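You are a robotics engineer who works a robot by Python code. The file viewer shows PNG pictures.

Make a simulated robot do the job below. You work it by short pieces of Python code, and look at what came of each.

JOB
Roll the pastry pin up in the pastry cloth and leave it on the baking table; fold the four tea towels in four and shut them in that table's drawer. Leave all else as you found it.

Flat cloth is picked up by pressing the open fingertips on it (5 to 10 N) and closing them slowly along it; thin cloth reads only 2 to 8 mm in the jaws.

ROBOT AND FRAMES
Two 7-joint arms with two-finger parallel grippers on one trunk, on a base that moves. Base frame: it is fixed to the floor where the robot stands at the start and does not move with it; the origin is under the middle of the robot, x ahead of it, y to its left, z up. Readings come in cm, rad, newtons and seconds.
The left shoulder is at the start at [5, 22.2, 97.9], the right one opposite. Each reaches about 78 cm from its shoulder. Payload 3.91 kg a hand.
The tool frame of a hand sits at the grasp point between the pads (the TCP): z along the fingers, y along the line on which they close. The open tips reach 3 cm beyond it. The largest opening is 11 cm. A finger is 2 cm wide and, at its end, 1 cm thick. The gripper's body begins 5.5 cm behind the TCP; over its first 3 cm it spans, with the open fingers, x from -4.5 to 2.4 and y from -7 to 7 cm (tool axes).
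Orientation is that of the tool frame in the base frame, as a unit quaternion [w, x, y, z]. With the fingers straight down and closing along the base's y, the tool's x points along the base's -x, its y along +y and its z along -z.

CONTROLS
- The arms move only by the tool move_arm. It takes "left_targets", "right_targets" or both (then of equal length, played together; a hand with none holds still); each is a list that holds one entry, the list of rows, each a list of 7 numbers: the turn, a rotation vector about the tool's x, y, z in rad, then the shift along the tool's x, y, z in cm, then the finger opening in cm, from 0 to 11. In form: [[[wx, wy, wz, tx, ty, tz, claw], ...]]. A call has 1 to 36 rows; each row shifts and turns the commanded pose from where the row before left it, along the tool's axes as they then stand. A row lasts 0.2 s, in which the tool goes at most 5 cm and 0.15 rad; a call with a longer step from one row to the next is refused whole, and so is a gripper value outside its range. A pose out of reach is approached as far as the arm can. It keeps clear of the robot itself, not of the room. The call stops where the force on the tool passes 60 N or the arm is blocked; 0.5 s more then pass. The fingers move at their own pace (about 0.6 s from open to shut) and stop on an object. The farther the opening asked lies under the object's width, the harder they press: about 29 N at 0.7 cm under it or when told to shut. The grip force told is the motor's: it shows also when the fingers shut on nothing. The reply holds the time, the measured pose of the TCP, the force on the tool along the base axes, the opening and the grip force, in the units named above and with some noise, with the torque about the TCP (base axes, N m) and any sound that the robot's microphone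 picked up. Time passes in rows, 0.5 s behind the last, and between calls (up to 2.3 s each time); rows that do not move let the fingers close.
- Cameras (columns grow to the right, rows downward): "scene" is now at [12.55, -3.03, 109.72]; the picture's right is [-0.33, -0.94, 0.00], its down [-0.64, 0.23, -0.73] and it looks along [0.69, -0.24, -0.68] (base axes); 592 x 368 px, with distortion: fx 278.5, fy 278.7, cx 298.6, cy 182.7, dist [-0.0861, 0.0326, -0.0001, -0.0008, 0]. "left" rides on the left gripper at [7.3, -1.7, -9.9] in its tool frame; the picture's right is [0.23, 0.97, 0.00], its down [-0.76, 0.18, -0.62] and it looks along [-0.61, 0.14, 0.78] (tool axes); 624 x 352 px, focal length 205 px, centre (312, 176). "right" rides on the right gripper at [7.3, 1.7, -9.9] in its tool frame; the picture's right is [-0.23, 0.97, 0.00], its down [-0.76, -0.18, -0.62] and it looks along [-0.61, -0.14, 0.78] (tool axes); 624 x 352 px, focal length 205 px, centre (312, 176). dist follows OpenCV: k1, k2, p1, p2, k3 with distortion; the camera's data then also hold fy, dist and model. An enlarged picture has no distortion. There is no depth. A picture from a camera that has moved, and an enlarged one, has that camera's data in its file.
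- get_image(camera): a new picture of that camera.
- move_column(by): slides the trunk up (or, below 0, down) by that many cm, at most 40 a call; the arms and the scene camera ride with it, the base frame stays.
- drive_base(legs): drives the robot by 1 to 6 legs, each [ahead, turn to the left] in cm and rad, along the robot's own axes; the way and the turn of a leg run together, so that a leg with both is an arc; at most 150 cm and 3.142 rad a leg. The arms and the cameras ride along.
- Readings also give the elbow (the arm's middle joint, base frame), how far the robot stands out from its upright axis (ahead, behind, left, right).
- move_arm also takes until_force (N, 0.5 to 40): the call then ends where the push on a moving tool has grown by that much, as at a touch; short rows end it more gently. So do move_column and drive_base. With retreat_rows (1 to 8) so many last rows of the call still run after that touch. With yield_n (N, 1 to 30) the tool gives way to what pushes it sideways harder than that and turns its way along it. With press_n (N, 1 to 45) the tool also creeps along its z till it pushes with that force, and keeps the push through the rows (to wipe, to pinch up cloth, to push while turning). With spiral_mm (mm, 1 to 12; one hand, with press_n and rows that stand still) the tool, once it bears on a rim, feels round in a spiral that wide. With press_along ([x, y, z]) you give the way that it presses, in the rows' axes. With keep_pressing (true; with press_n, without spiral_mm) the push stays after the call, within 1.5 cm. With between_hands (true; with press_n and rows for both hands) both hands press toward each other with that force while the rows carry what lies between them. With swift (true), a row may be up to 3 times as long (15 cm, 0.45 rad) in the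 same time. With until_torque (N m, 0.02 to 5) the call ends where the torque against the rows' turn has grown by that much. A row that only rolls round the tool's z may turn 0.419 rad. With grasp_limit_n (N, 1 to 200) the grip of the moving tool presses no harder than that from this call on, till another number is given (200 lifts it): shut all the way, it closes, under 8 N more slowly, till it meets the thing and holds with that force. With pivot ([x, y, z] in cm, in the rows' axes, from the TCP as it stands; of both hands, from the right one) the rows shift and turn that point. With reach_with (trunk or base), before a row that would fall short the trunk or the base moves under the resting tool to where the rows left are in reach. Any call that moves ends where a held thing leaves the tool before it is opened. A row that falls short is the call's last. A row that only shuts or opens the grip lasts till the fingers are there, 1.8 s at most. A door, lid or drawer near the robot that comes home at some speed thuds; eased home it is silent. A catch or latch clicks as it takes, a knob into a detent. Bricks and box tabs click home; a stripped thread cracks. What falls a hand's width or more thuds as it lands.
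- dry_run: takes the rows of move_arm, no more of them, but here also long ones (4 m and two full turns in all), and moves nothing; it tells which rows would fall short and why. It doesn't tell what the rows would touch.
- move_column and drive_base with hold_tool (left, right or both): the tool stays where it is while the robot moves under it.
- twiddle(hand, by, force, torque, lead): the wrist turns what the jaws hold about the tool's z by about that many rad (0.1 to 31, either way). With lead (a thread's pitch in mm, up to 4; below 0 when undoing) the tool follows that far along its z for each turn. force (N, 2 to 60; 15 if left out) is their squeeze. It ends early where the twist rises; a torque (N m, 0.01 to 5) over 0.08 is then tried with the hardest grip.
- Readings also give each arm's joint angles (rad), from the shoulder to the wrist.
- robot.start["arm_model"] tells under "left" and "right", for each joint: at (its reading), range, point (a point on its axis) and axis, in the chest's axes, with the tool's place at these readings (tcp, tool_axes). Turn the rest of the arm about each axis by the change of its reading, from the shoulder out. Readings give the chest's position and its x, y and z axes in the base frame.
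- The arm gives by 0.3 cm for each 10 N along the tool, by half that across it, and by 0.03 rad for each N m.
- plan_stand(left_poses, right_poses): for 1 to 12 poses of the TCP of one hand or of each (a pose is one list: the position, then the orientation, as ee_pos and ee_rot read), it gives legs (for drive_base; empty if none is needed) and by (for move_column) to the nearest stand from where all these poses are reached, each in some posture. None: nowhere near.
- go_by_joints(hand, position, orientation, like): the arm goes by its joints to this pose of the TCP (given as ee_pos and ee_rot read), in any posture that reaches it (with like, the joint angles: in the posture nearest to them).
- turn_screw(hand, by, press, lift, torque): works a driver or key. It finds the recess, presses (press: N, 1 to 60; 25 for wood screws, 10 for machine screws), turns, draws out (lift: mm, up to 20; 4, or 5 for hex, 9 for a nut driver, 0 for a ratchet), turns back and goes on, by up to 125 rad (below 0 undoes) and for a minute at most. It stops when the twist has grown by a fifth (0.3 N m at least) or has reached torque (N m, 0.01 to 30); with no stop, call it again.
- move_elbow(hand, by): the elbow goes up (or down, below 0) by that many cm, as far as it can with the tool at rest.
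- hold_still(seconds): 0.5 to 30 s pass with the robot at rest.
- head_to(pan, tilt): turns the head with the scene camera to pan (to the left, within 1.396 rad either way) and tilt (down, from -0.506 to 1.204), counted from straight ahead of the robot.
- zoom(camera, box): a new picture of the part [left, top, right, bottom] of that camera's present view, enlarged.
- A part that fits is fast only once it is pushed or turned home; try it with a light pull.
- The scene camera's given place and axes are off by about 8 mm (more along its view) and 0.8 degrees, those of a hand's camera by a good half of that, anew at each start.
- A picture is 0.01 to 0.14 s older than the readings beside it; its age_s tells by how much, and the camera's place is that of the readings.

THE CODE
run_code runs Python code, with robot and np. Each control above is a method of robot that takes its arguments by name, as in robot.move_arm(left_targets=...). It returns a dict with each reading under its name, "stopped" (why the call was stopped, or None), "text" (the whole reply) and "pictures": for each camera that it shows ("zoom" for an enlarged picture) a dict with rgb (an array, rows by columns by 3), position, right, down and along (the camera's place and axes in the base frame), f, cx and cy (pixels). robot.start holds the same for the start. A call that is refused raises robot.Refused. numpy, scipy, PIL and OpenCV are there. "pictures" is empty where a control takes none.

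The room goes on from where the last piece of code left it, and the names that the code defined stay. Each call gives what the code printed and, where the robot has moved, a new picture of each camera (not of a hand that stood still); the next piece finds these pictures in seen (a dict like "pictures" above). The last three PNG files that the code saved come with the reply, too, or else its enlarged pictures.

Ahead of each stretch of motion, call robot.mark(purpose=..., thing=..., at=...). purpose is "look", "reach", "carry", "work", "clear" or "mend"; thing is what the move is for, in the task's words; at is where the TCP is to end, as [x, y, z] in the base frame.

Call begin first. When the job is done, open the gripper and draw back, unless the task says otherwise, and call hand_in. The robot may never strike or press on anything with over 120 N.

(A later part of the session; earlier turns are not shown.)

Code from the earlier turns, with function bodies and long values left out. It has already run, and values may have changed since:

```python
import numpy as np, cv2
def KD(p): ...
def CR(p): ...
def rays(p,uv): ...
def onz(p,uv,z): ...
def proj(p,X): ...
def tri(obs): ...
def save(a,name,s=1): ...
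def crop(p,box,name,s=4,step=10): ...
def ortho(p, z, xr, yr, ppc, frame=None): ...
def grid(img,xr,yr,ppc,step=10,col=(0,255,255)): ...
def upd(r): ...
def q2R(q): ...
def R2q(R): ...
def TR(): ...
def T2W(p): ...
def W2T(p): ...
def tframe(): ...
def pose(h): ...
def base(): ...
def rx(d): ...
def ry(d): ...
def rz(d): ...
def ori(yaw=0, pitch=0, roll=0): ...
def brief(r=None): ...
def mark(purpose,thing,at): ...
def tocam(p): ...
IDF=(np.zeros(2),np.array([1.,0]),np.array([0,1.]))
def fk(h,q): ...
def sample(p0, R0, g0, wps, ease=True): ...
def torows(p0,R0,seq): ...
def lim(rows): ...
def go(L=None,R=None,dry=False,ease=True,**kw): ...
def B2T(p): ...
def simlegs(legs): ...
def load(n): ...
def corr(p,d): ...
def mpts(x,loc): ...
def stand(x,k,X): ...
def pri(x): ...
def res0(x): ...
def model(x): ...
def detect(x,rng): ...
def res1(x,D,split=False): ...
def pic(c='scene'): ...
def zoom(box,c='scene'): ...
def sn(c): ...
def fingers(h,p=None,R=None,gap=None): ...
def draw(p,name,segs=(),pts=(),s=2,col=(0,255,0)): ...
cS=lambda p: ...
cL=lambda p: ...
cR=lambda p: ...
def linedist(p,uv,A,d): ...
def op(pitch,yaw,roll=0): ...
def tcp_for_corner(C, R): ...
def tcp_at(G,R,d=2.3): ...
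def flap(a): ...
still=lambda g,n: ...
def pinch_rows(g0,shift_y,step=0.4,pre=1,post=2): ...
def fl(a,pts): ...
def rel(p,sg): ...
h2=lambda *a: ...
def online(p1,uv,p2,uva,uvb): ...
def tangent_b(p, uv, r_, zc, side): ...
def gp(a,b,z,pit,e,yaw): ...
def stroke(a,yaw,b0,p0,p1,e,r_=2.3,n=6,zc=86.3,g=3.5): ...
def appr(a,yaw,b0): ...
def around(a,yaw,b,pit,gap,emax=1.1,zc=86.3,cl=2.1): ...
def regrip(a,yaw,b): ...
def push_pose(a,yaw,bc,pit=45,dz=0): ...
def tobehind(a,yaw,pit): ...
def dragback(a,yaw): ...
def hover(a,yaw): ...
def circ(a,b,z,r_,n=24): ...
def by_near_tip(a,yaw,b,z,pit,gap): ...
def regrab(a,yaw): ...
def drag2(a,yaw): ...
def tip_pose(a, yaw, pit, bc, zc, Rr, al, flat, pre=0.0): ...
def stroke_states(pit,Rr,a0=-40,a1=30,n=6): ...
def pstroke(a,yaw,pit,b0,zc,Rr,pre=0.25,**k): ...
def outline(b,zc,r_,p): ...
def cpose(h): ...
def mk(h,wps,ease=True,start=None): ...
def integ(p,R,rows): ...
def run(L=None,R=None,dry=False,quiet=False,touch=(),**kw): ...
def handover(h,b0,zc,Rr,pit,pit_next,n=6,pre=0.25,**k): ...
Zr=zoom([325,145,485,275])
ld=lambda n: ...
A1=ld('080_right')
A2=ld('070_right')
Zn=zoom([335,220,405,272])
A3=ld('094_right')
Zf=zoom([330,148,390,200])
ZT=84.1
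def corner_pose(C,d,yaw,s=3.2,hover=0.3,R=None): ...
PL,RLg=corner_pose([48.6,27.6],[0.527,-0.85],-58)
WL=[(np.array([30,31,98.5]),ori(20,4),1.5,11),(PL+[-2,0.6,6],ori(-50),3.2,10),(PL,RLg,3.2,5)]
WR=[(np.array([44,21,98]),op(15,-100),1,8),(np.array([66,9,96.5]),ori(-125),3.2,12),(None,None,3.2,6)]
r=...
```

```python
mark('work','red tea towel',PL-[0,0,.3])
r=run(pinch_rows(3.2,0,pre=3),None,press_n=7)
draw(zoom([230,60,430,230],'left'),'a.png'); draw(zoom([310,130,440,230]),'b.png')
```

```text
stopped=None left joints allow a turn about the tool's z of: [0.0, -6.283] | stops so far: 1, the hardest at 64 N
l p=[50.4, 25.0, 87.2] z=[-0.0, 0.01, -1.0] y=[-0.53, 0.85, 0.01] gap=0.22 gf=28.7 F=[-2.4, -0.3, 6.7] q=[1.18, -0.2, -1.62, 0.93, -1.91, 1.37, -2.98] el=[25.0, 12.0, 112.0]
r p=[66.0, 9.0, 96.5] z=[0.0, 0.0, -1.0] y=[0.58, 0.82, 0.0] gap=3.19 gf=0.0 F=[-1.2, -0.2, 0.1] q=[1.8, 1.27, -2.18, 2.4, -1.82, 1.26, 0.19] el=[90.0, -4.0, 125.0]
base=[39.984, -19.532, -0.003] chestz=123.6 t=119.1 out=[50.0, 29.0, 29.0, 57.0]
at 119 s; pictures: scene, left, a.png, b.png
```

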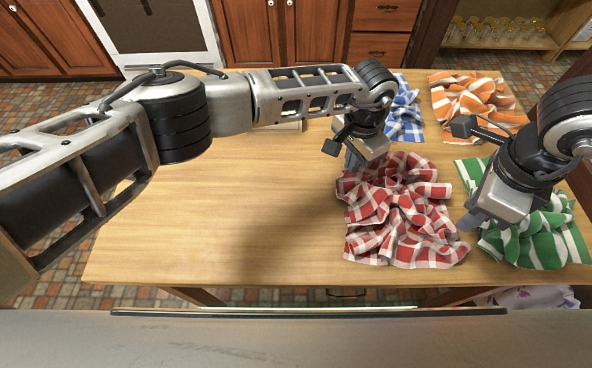

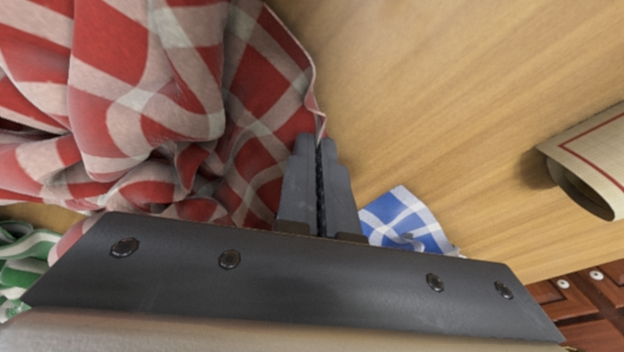

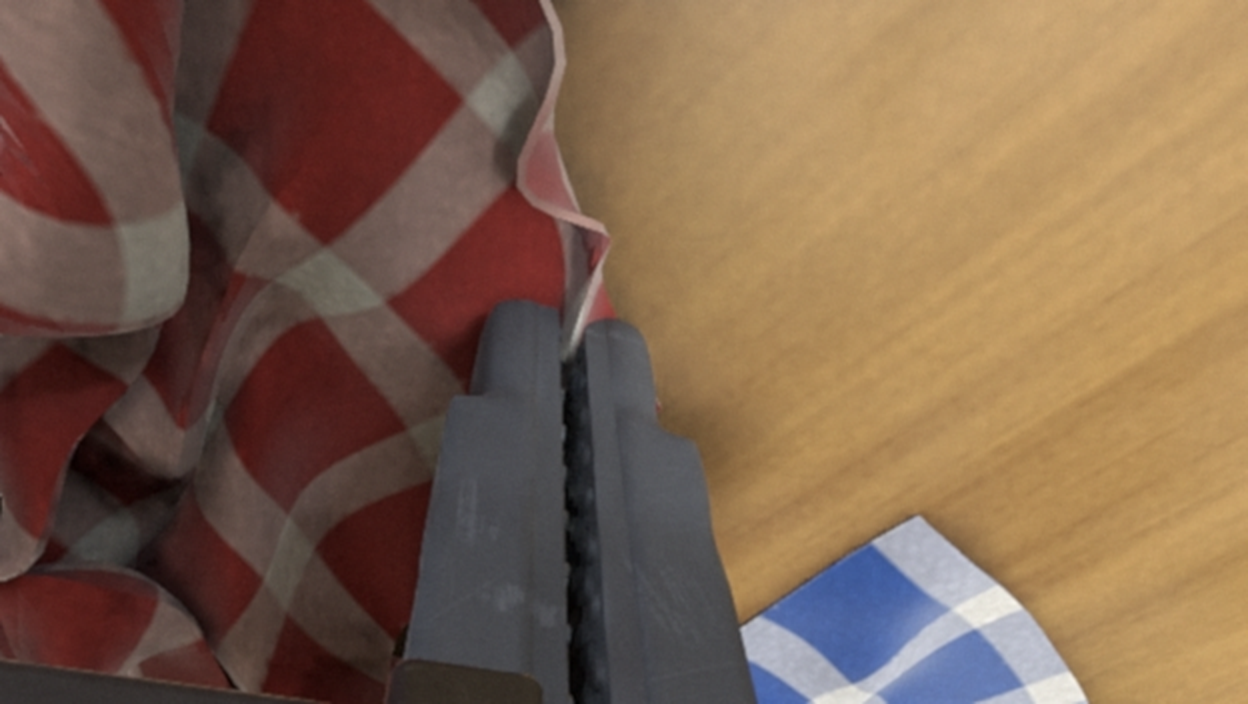

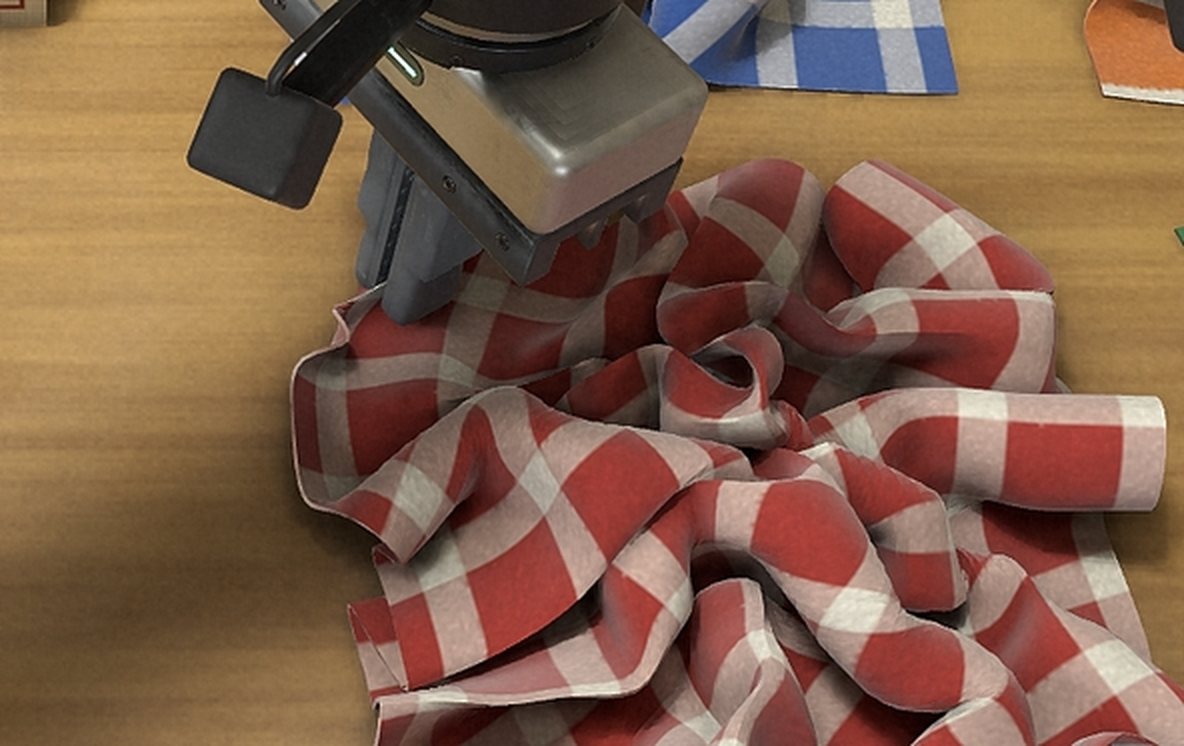

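```python
WL=[(np.array([47,26.5,90.5]),ori(-52),0,3),(np.array([25,27,92]),ori(-5),0,10)]
mark('work','red tea towel',WL[-1][0])
r=go(WL)
draw(zoom([200,130,480,290]),'b.png')
```

```text
stopped=None left joints allow a turn about the tool's z of: [0.698, -5.585] | stops so far: 1, the hardest at 64 N
l p=[24.9, 27.0, 91.5] z=[0.01, -0.01, -1.0] y=[-1.0, 0.09, -0.01] gap=0.22 gf=29.1 F=[-1.3, -1.8, 0.5] q=[1.19, 0.6, -1.47, 1.58, -1.87, 1.45, -2.26] el=[2.0, 9.0, 114.0]
r p=[66.0, 9.0, 96.5] z=[0.0, 0.0, -1.0] y=[0.58, 0.82, 0.0] gap=3.19 gf=0.1 F=[-1.0, -0.4, 0.3] q=[1.8, 1.27, -2.18, 2.4, -1.82, 1.26, 0.19] el=[90.0, -4.0, 125.0]
base=[39.984, -19.532, -0.003] chestz=123.6 t=122.1 out=[51.0, 29.0, 44.0, 57.0]
at 122 s; pictures: scene, left, b.png
```

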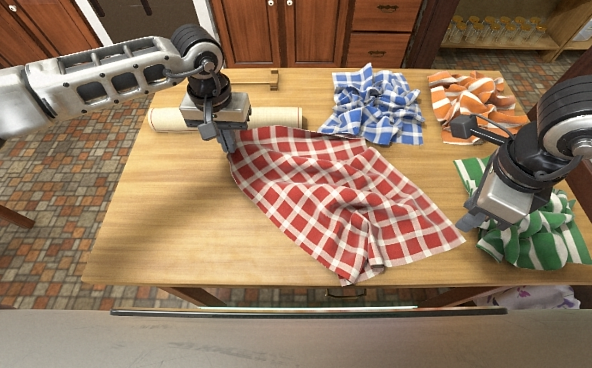

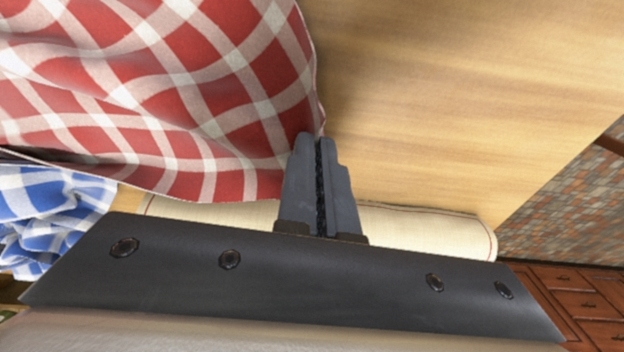

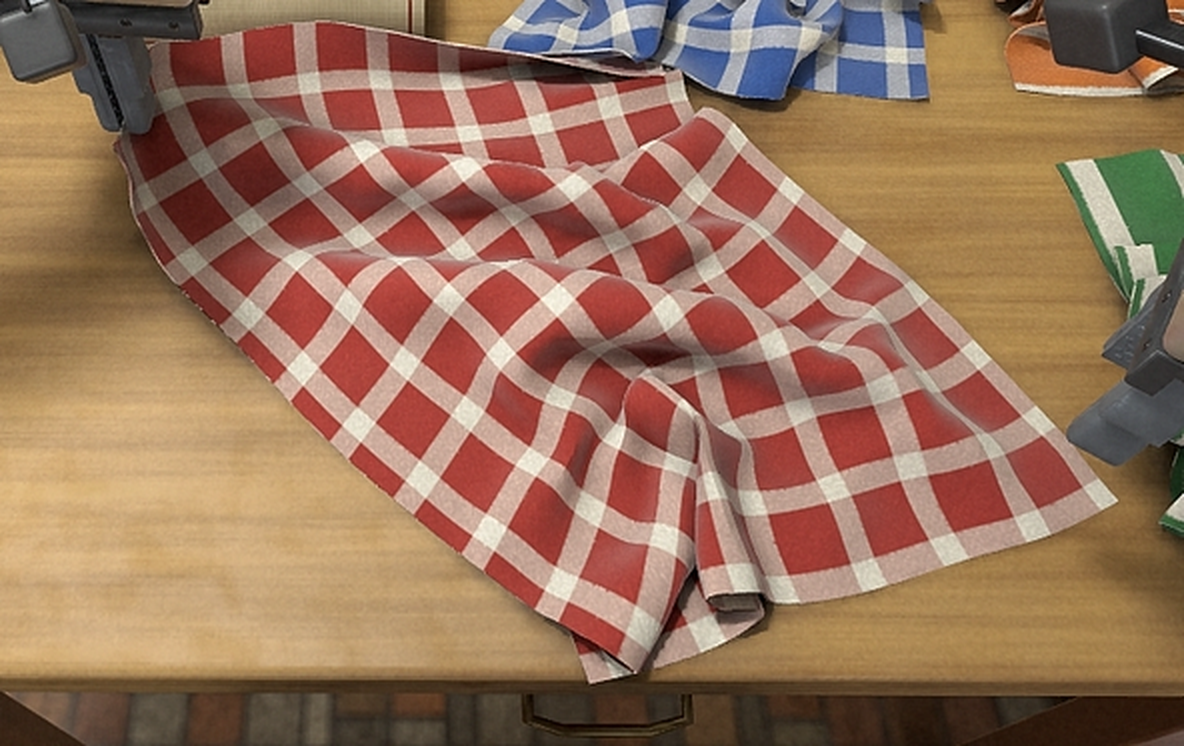

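```python
Z=zoom([200,110,480,295]); xr=(15,80);yr=(-5,42)
save(grid(ortho(Z,84.2,xr,yr,18,IDF),xr,yr,18,5),'a.png')
Z2=zoom([300,115,400,175]); draw(Z2,'b.png'); Z3=zoom([320,235,400,290]); draw(Z3,'c.png')
```

```text
at 122 s; pictures: a.png, b.png, c.png
```

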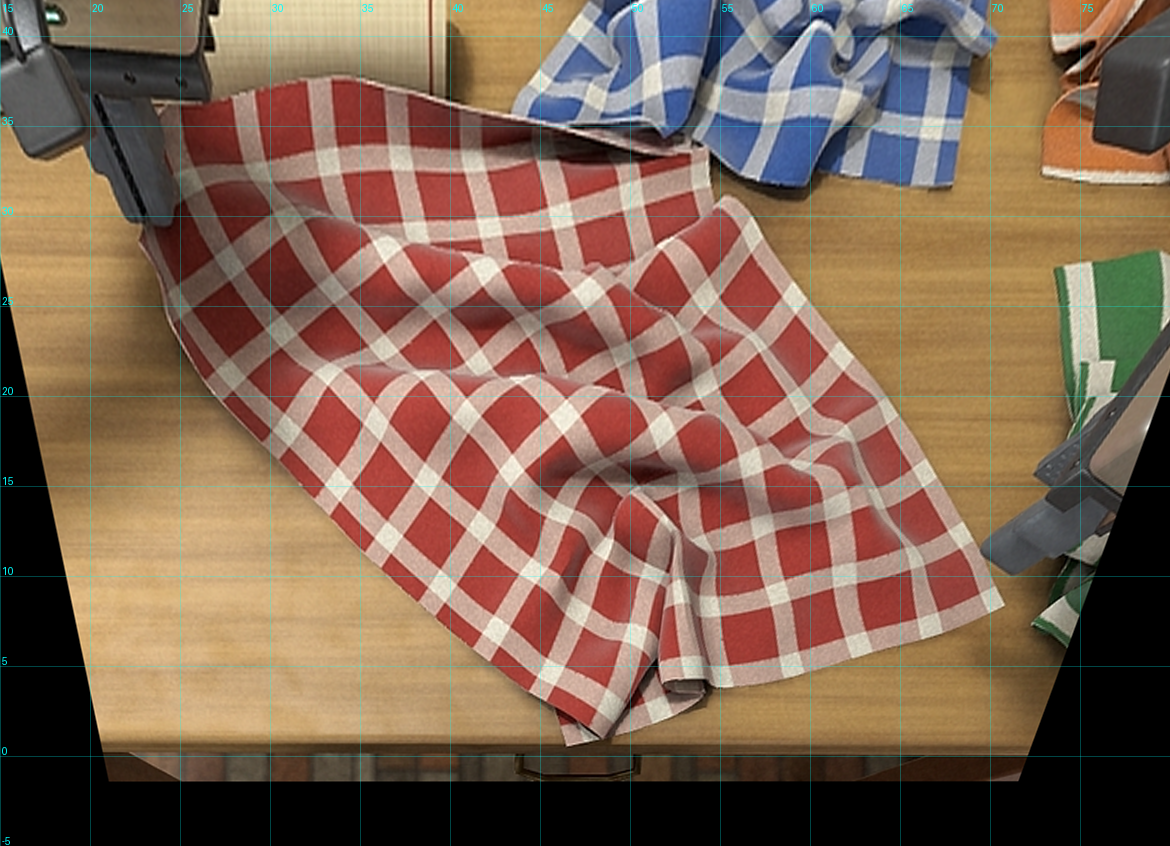

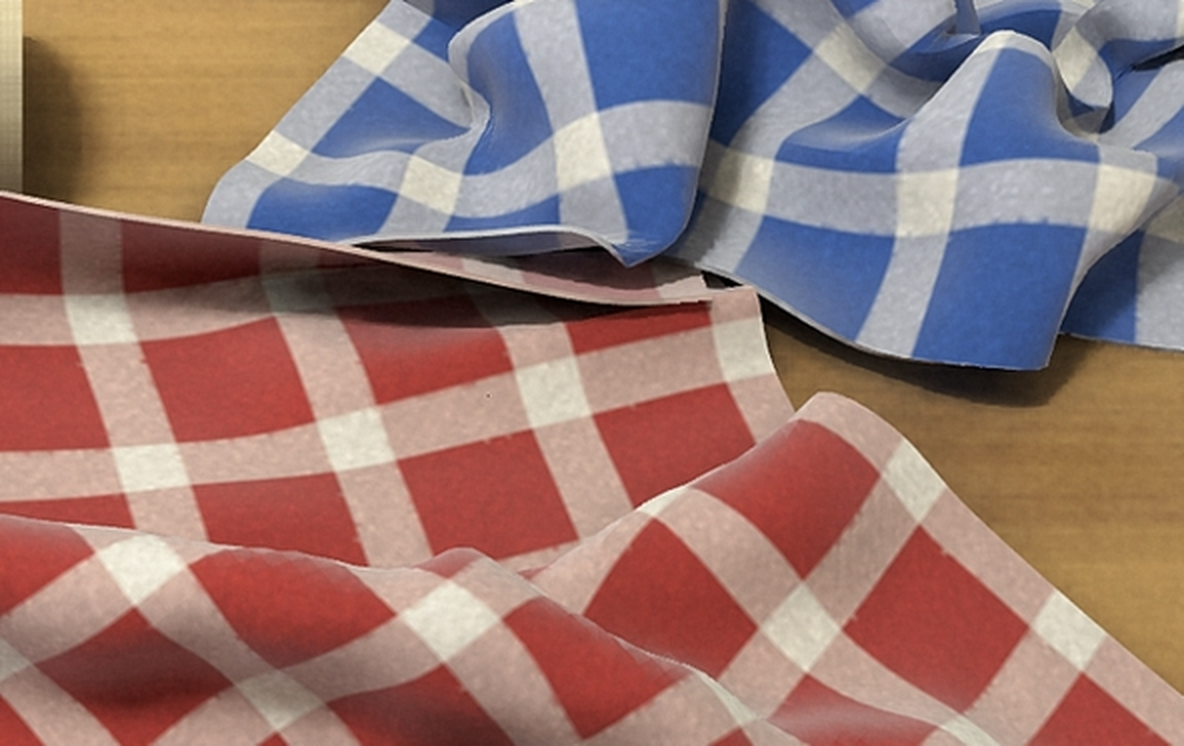

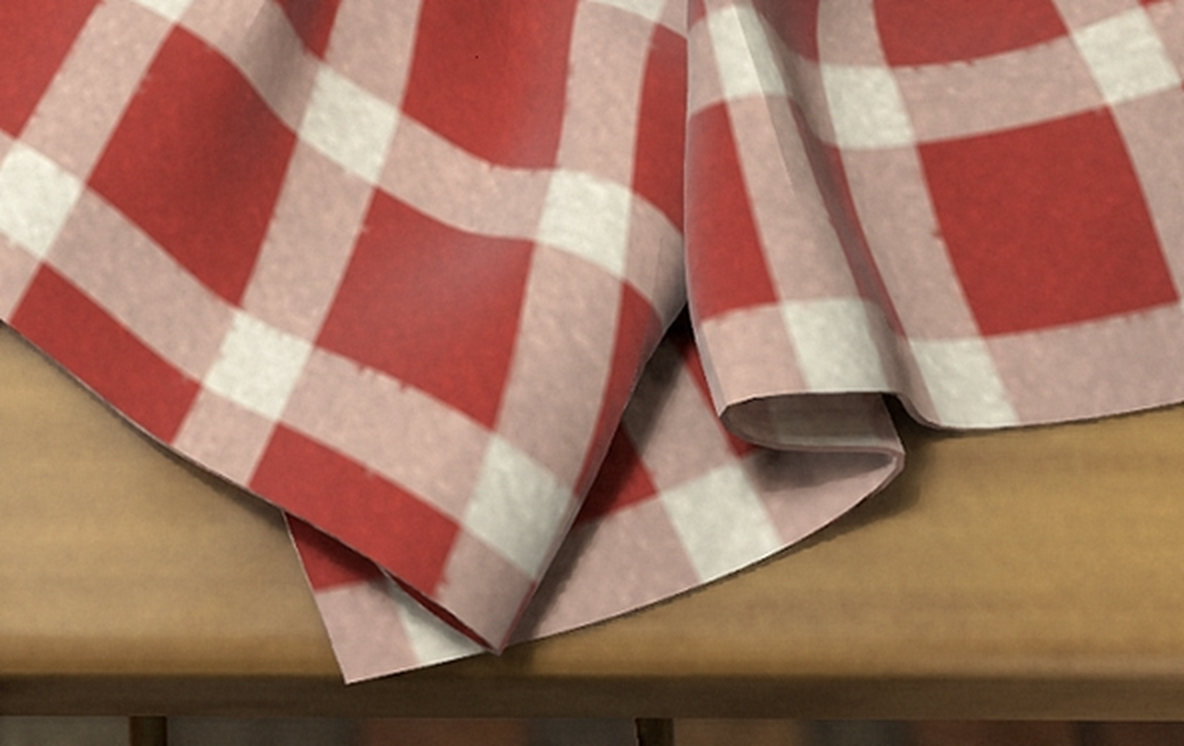

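```python
WL=[(np.array([9,20,93]),ori(25),0,9)]
mark('work','red tea towel',WL[-1][0])
r=go(WL)
Z=zoom([110,110,450,300]); xr=(0,70);yr=(-5,42)
draw(Z,'b.png'); save(grid(ortho(Z,84.2,xr,yr,16,IDF),xr,yr,16,5),'a.png')
```

```text
stopped=None left joints allow a turn about the tool's z of: [1.047, -4.887] | stops so far: 1, the hardest at 64 N
l p=[9.0, 20.0, 93.1] z=[-0.0, -0.0, -1.0] y=[-0.9, -0.43, 0.0] gap=0.22 gf=28.9 F=[-1.6, -1.2, 1.3] q=[1.1, 1.15, -1.4, 1.9, -1.83, 1.39, -1.95] el=[-9.0, -2.0, 118.0]
r p=[66.0, 9.0, 96.5] z=[0.0, 0.0, -1.0] y=[0.58, 0.82, 0.0] gap=3.19 gf=0.0 F=[-0.9, -0.4, 0.3] q=[1.8, 1.27, -2.18, 2.4, -1.82, 1.26, 0.19] el=[90.0, -4.0, 125.0]
base=[39.984, -19.532, -0.003] chestz=123.6 t=124.5 out=[44.0, 29.0, 55.0, 57.0]
at 125 s; pictures: scene, left, b.png, a.png
```

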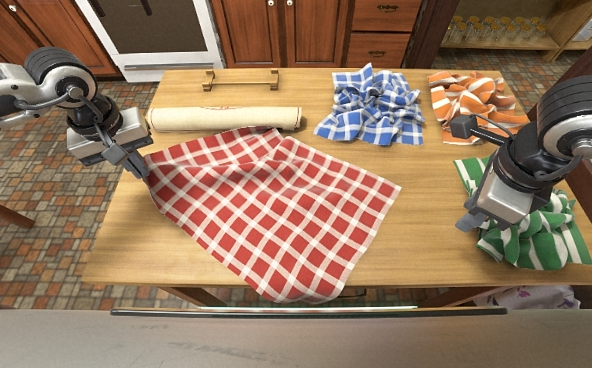

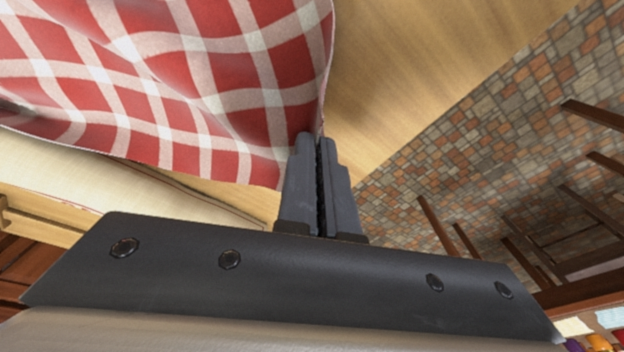

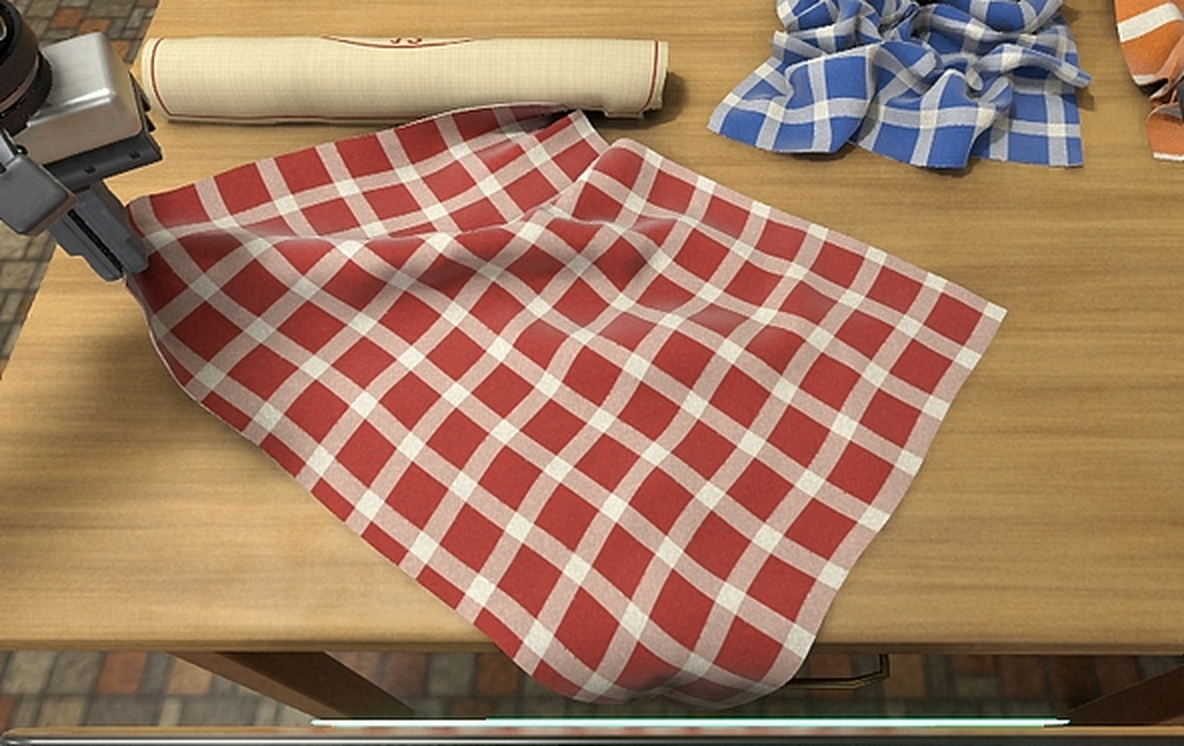

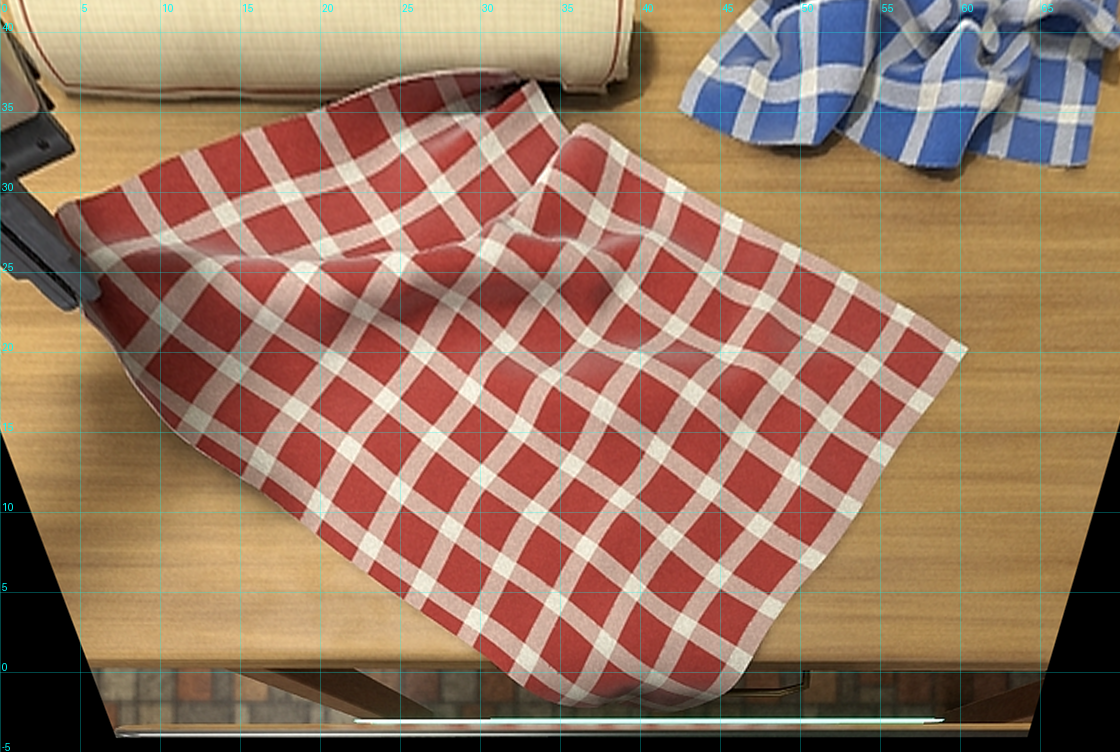

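```python
WL=[(np.array([12,27,110]),ori(20),0,11)]
WR=[(np.array([53,9,97]),ori(-75),3.2,11)]
r=go(WL,WR,dry=True)
mark('work','red tea towel',WL[-1][0])
r=go(WL,WR)
Z=zoom([110,90,450,300]); xr=(0,70);yr=(-5,42)
draw(Z,'b.png'); save(grid(ortho(Z,84.2,xr,yr,16,IDF),xr,yr,16,5),'a.png')
```

```text
[(11, 2.15, 0.011), (11, 1.51, 0.101)]
every row is in reach
stopped=None left joints allow a turn about the tool's z of: [0.873, -5.061] | right joints allow a turn about the tool's z of: [3.142, -2.793] | stops so far: 1, the hardest at 64 N
l p=[12.1, 27.0, 110.0] z=[-0.0, -0.0, -1.0] y=[-0.94, -0.34, 0.0] gap=0.22 gf=28.8 F=[-1.6, -1.8, -0.8] q=[1.45, 0.92, -1.24, 1.68, -1.62, 1.82, -2.06] el=[-5.0, 5.0, 122.0]
r p=[53.0, 9.0, 97.0] z=[-0.0, 0.0, -1.0] y=[-0.26, 0.97, 0.0] gap=3.19 gf=0.1 F=[1.6, -1.4, -0.8] q=[1.73, 0.7, -2.06, 2.35, -1.76, 1.21, -0.18] el=[80.0, 9.0, 127.0]
base=[39.984, -19.532, -0.003] chestz=123.7 t=127.6 out=[51.0, 29.0, 52.0, 47.0]
at 128 s; pictures: scene, right, left, b.png, a.png
```

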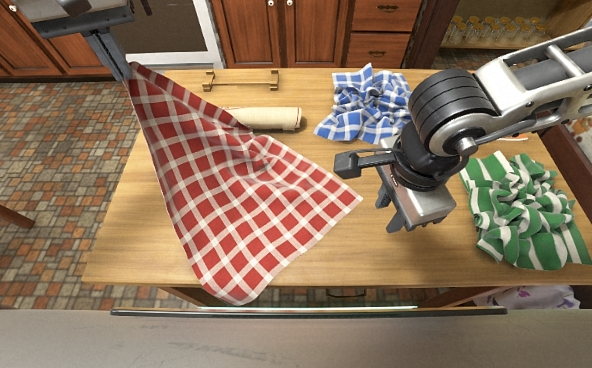

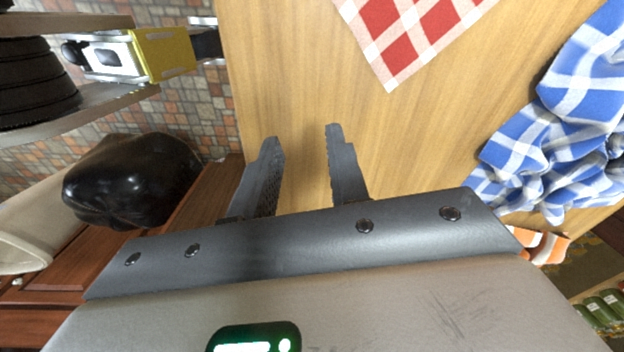

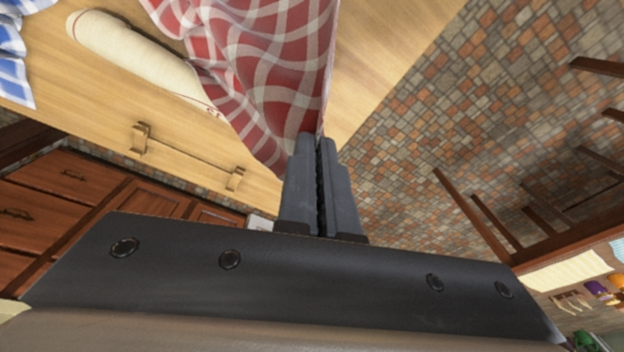

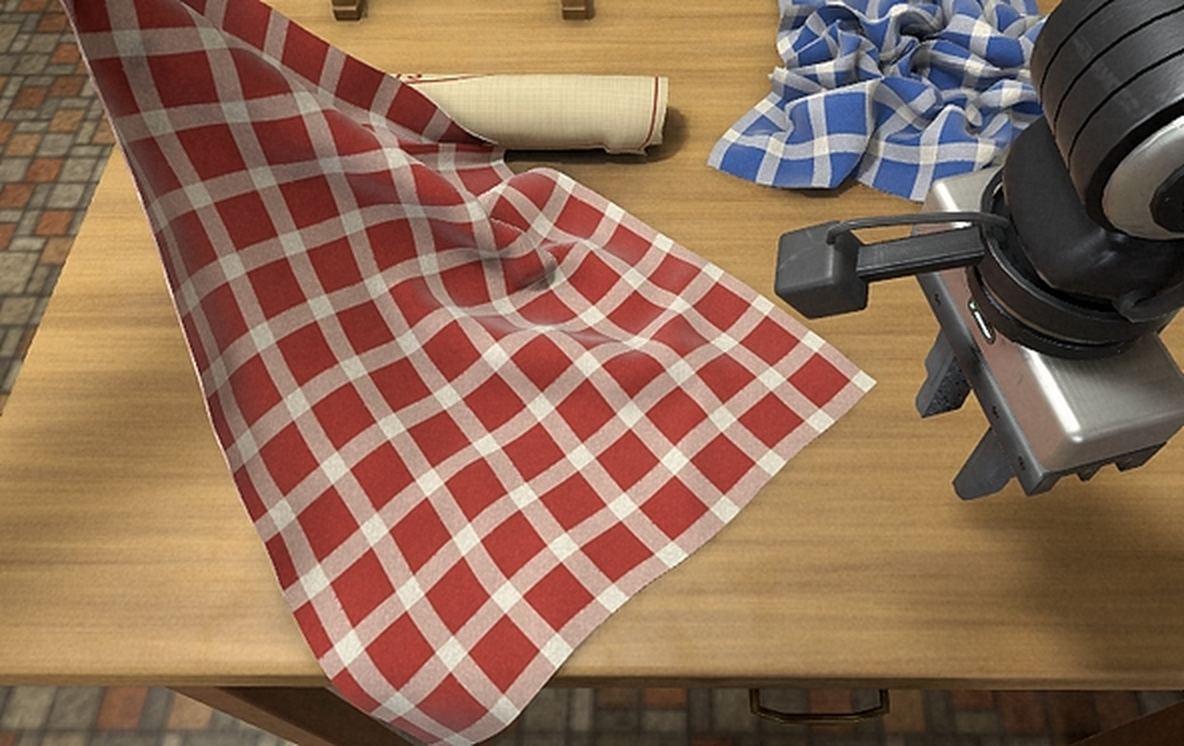

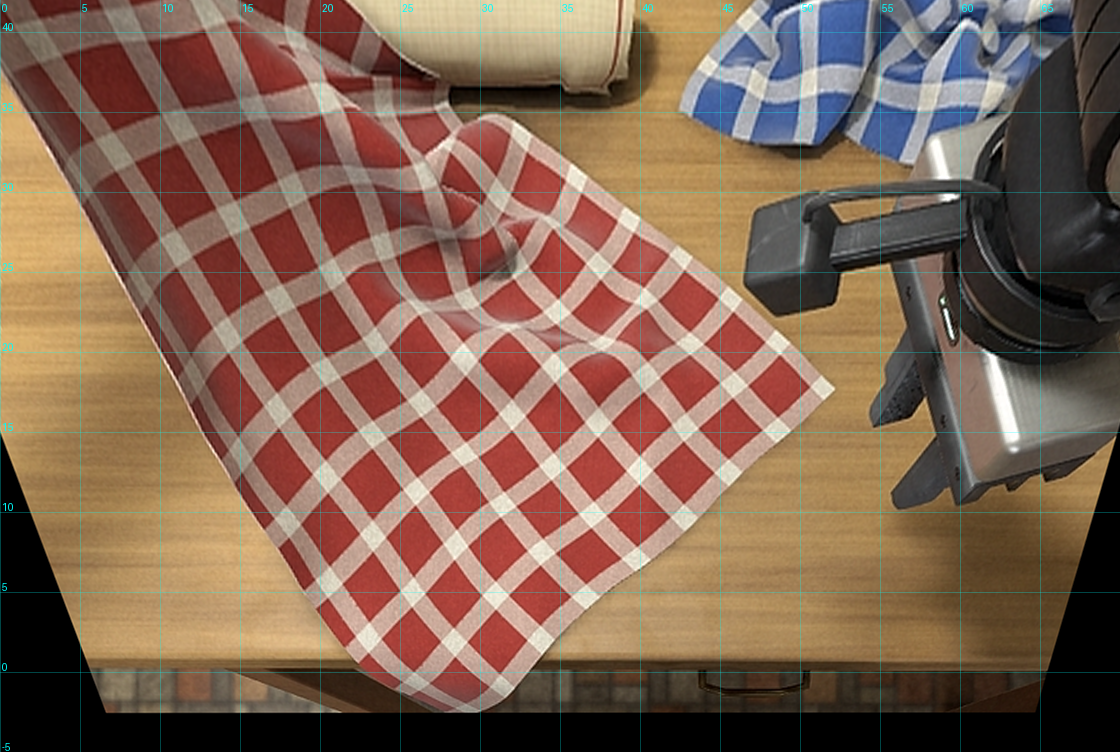

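```python
WL=[(np.array([16.5,30.5,117.5]),op(18,15),0,7)]
r=go(WL,dry=True)
mark('work','red tea towel',WL[-1][0])
r=go(WL)
Z=zoom([110,90,450,300]); xr=(0,70);yr=(-5,42)
draw(Z,'b.png'); save(grid(ortho(Z,84.2,xr,yr,16,IDF),xr,yr,16,5),'a.png')
```

```text
[(7, 1.7, 0.06)]
every row is in reach
stopped=None left joints allow a turn about the tool's z of: [0.873, -5.061] | stops so far: 1, the hardest at 64 N
l p=[16.5, 30.5, 117.5] z=[-0.0, 0.31, -0.95] y=[-0.97, -0.24, -0.08] gap=0.22 gf=29.0 F=[-2.5, -1.1, 0.7] q=[1.57, 0.84, -1.18, 1.74, -1.75, 1.76, -2.04] el=[-3.0, 7.0, 124.0]
r p=[53.0, 9.0, 97.1] z=[-0.0, 0.0, -1.0] y=[-0.26, 0.97, 0.0] gap=3.19 gf=0.1 F=[1.6, -1.4, -0.8] q=[1.73, 0.7, -2.06, 2.36, -1.76, 1.21, -0.18] el=[80.0, 9.0, 127.0]
base=[39.984, -19.532, -0.003] chestz=123.7 t=130.1 out=[53.0, 29.0, 50.0, 47.0]
at 130 s; pictures: scene, left, b.png, a.png
```

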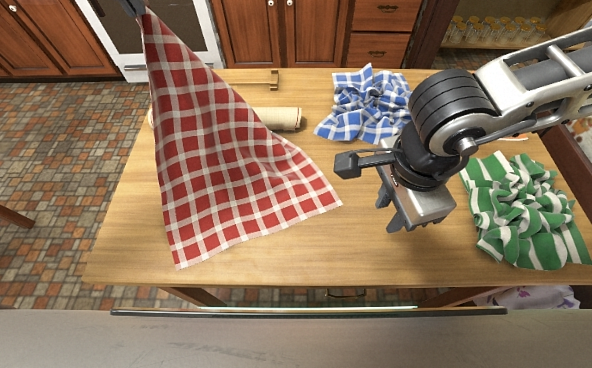

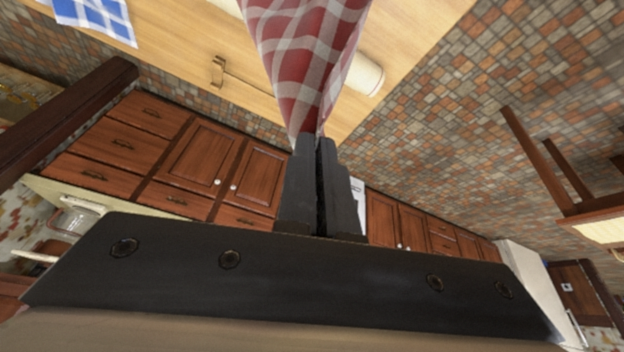

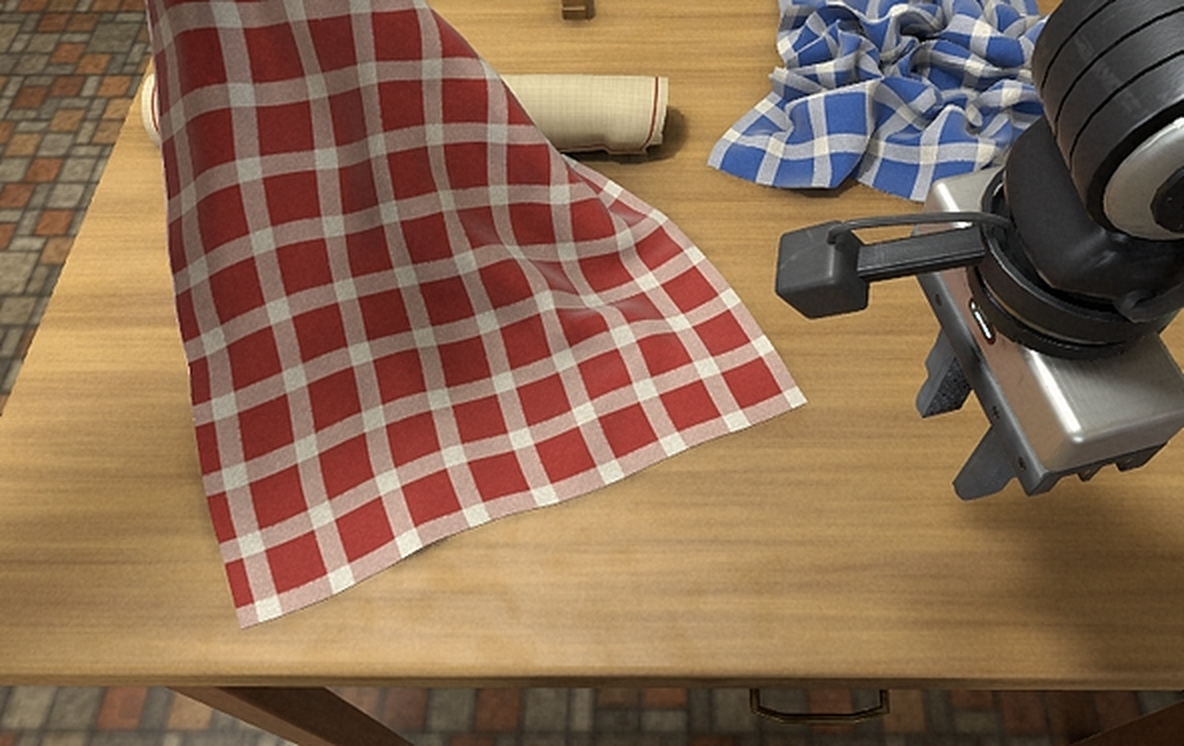

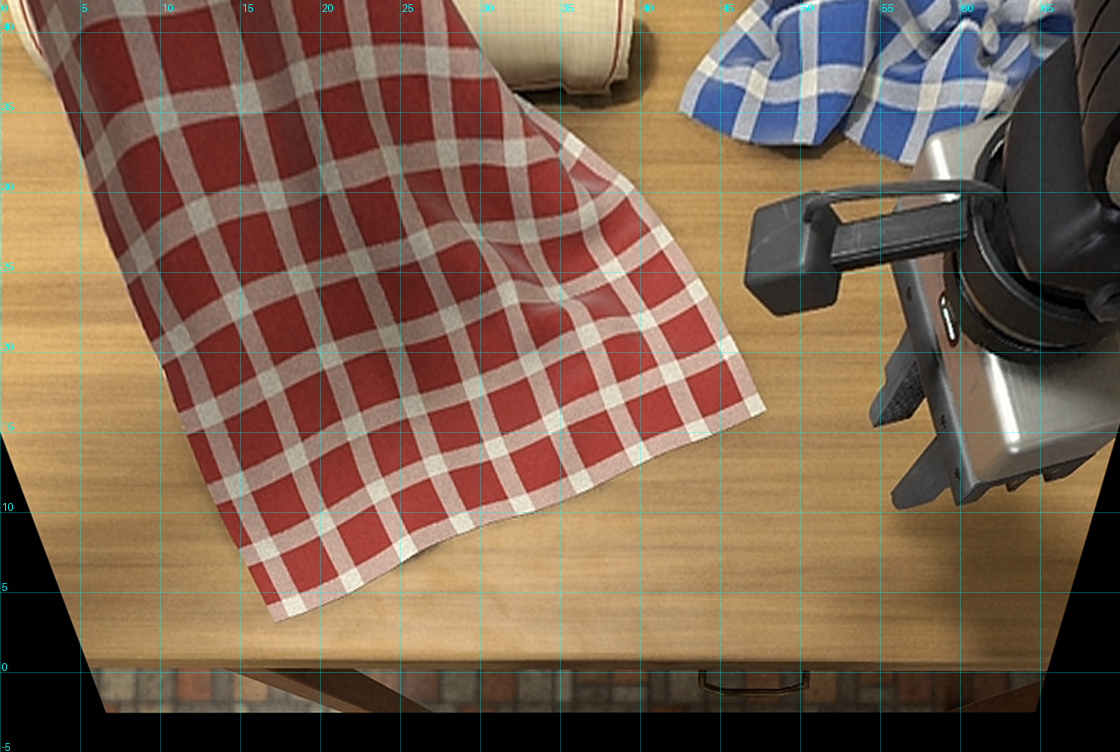

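```python
NLc=onz(Z,h2(241,628),84.0); print(NLc)
PRr,RRg=corner_pose(NLc,[0.34,0.94],-110,s=3.3)
WR=[(np.array([30,5.5,94.5]),ori(-100),3.2,8),(PRr+[1,-0.2,3],RRg,3.2,4),(PRr,RRg,3.2,3)]
r=go(None,WR,dry=True)
if 'every row' in r['text']:
    mark('reach','red tea towel',PRr)
    r=go(None,WR)
    draw(pic('right'),'a.png',fingers('right'))
```

```text
[17.12408255  3.17354063 84.        ]
[(15, 3.51, 0.064)]
right hand would fall short: row 12, 13, 14, 15 (row 12: joint 2 at its end (1 is at the shoulder); short by 0.8 cm and 0.0 rad; no clear posture reaches the last pose from here; it does with the tool turned by [-0.017, 0.262, 0.0] rad about the base axes; with reach_with the robot looks for a place from which the rows are in reach)
at 131 s; pictures: scene
```

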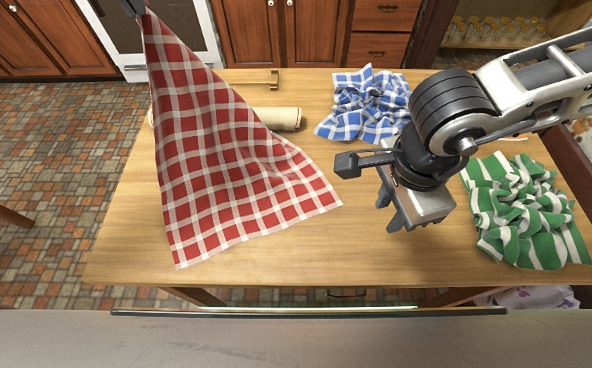

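```python
def lean(yaw,l): return ori(yaw)@ry(l)   # l>0: fingers lean toward the camera's side
PRr,RRg=corner_pose(NLc,[0.34,0.94],-110,s=3.3,R=lean(-110,20)); PRr=PRr+0.55*ori(-110)[:,0]*-1
print(PRr,RRg[:,2])
WR=[(np.array([31,5.5,94.5]),lean(-100,12),3.2,8),(PRr+[1.5,-0.4,3],RRg,3.2,4),(PRr,RRg,3.2,3)]
r=go(None,WR,dry=True)
if 'every row' in r['text']:
    mark('reach','red tea towel',PRr)
    r=go(None,WR)
    draw(pic('right'),'a.png',fingers('right'))
```

```text
[18.84452175  6.05913157 87.56109801] [-0.3213938   0.11697778 -0.93969262]
[(15, 3.39, 0.073)]
every row is in reach
stopped=None right joints allow a turn about the tool's z of: [2.618, -3.84] | stops so far: 1, the hardest at 64 N
l p=[16.5, 30.5, 117.5] z=[-0.0, 0.31, -0.95] y=[-0.97, -0.24, -0.08] gap=0.22 gf=29.0 F=[-1.8, -1.2, 0.4] q=[1.59, 0.84, -1.2, 1.74, -1.74, 1.75, -2.04] el=[-3.0, 7.0, 125.0]
r p=[18.8, 6.0, 87.5] z=[-0.32, 0.11, -0.94] y=[0.34, 0.94, -0.0] gap=3.19 gf=0.1 F=[-0.1, -2.7, -1.1] q=[1.23, -0.3, -1.94, 1.52, -2.15, 1.04, 0.8] el=[51.0, 12.0, 114.0]
base=[39.984, -19.532, -0.003] chestz=123.6 t=134.5 out=[53.0, 29.0, 50.0, 29.0]
at 134 s; pictures: scene, right, a.png
```

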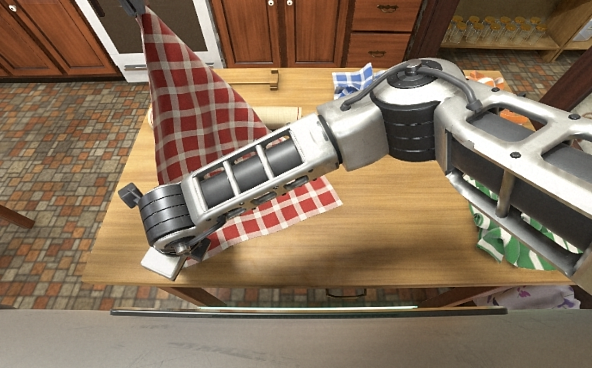

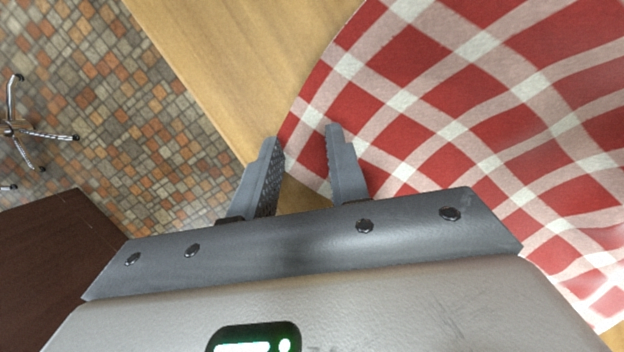

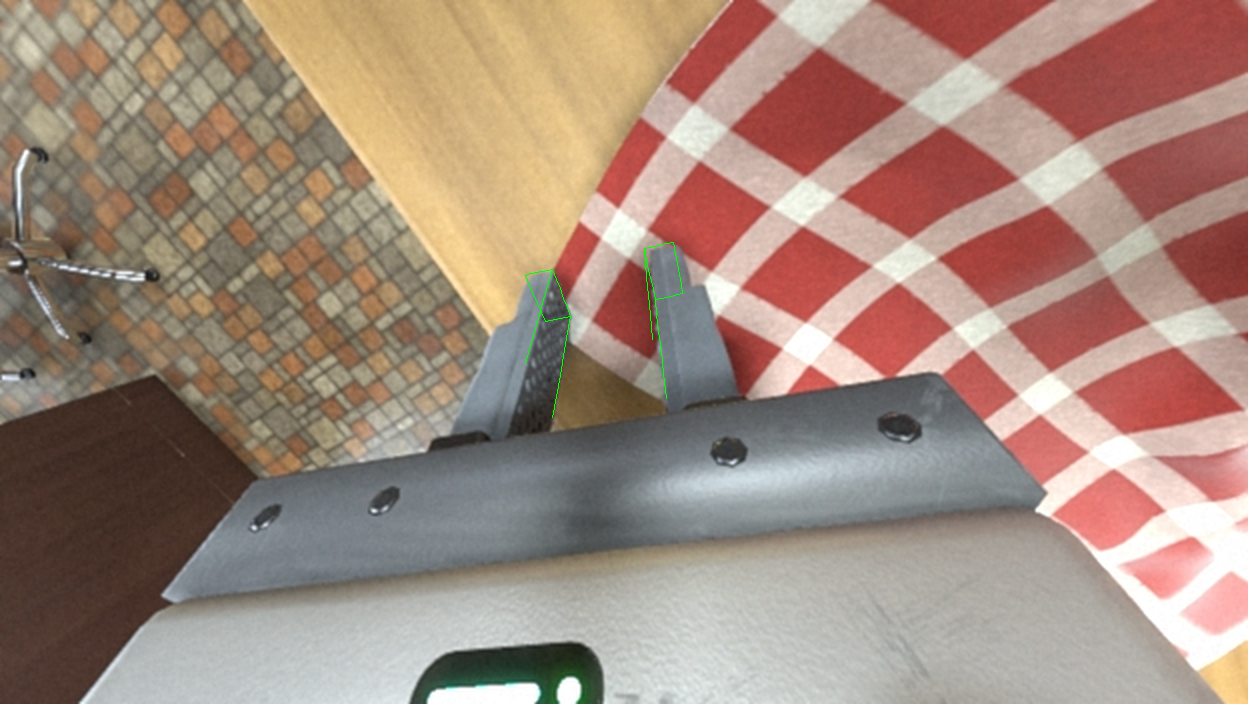

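```python
def pinch(h,g0,shift_y=0,dz=0.3,step=0.4,press=7):
    R=pose(h)[1]; dn=R.T@np.array([0,0,-1.])
    rows=pinch_rows(g0,shift_y,step=step,pre=2,post=1); rows[0]=[0,0,0,*[float(v) for v in dn*dz],g0]
    return rows,[float(v) for v in dn]
rows,dn=pinch('right',3.2)
mark('work','red tea towel',PRr-[0,0,.3])
r=run(None,rows,press_n=7,press_along=dn)
draw(zoom([200,60,400,230],'right'),'a.png')
WL=[(np.array([11,26,119]),op(15,30),0,8),(np.array([6.5,22,122]),op(12,45),0,10)]
WR=[(np.array([27,11,99]),lean(-92,10),0,8),(np.array([46.5,22,122]),op(12,-45),0,10)]
r=go(WL,WR,dry=True)
```

```text
stopped=None right joints allow a turn about the tool's z of: [2.618, -3.84] | stops so far: 1, the hardest at 64 N
l p=[16.5, 30.4, 117.6] z=[-0.0, 0.31, -0.95] y=[-0.97, -0.24, -0.08] gap=0.22 gf=29.4 F=[-1.2, -1.2, 0.6] q=[1.59, 0.84, -1.2, 1.74, -1.74, 1.75, -2.04] el=[-3.0, 7.0, 125.0]
r p=[18.8, 5.9, 87.3] z=[-0.32, 0.11, -0.94] y=[0.33, 0.94, -0.01] gap=0.24 gf=9.2 F=[0.6, -4.1, 8.2] q=[1.23, -0.3, -1.94, 1.52, -2.15, 1.04, 0.8] el=[51.0, 12.0, 114.0]
base=[39.984, -19.532, -0.003] chestz=123.6 t=141.9 out=[53.0, 29.0, 50.0, 29.0]
[(18, 1.06, 0.039), (18, 3.93, 0.109)]
every row is in reach
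at 142 s; pictures: scene, right, a.png
```

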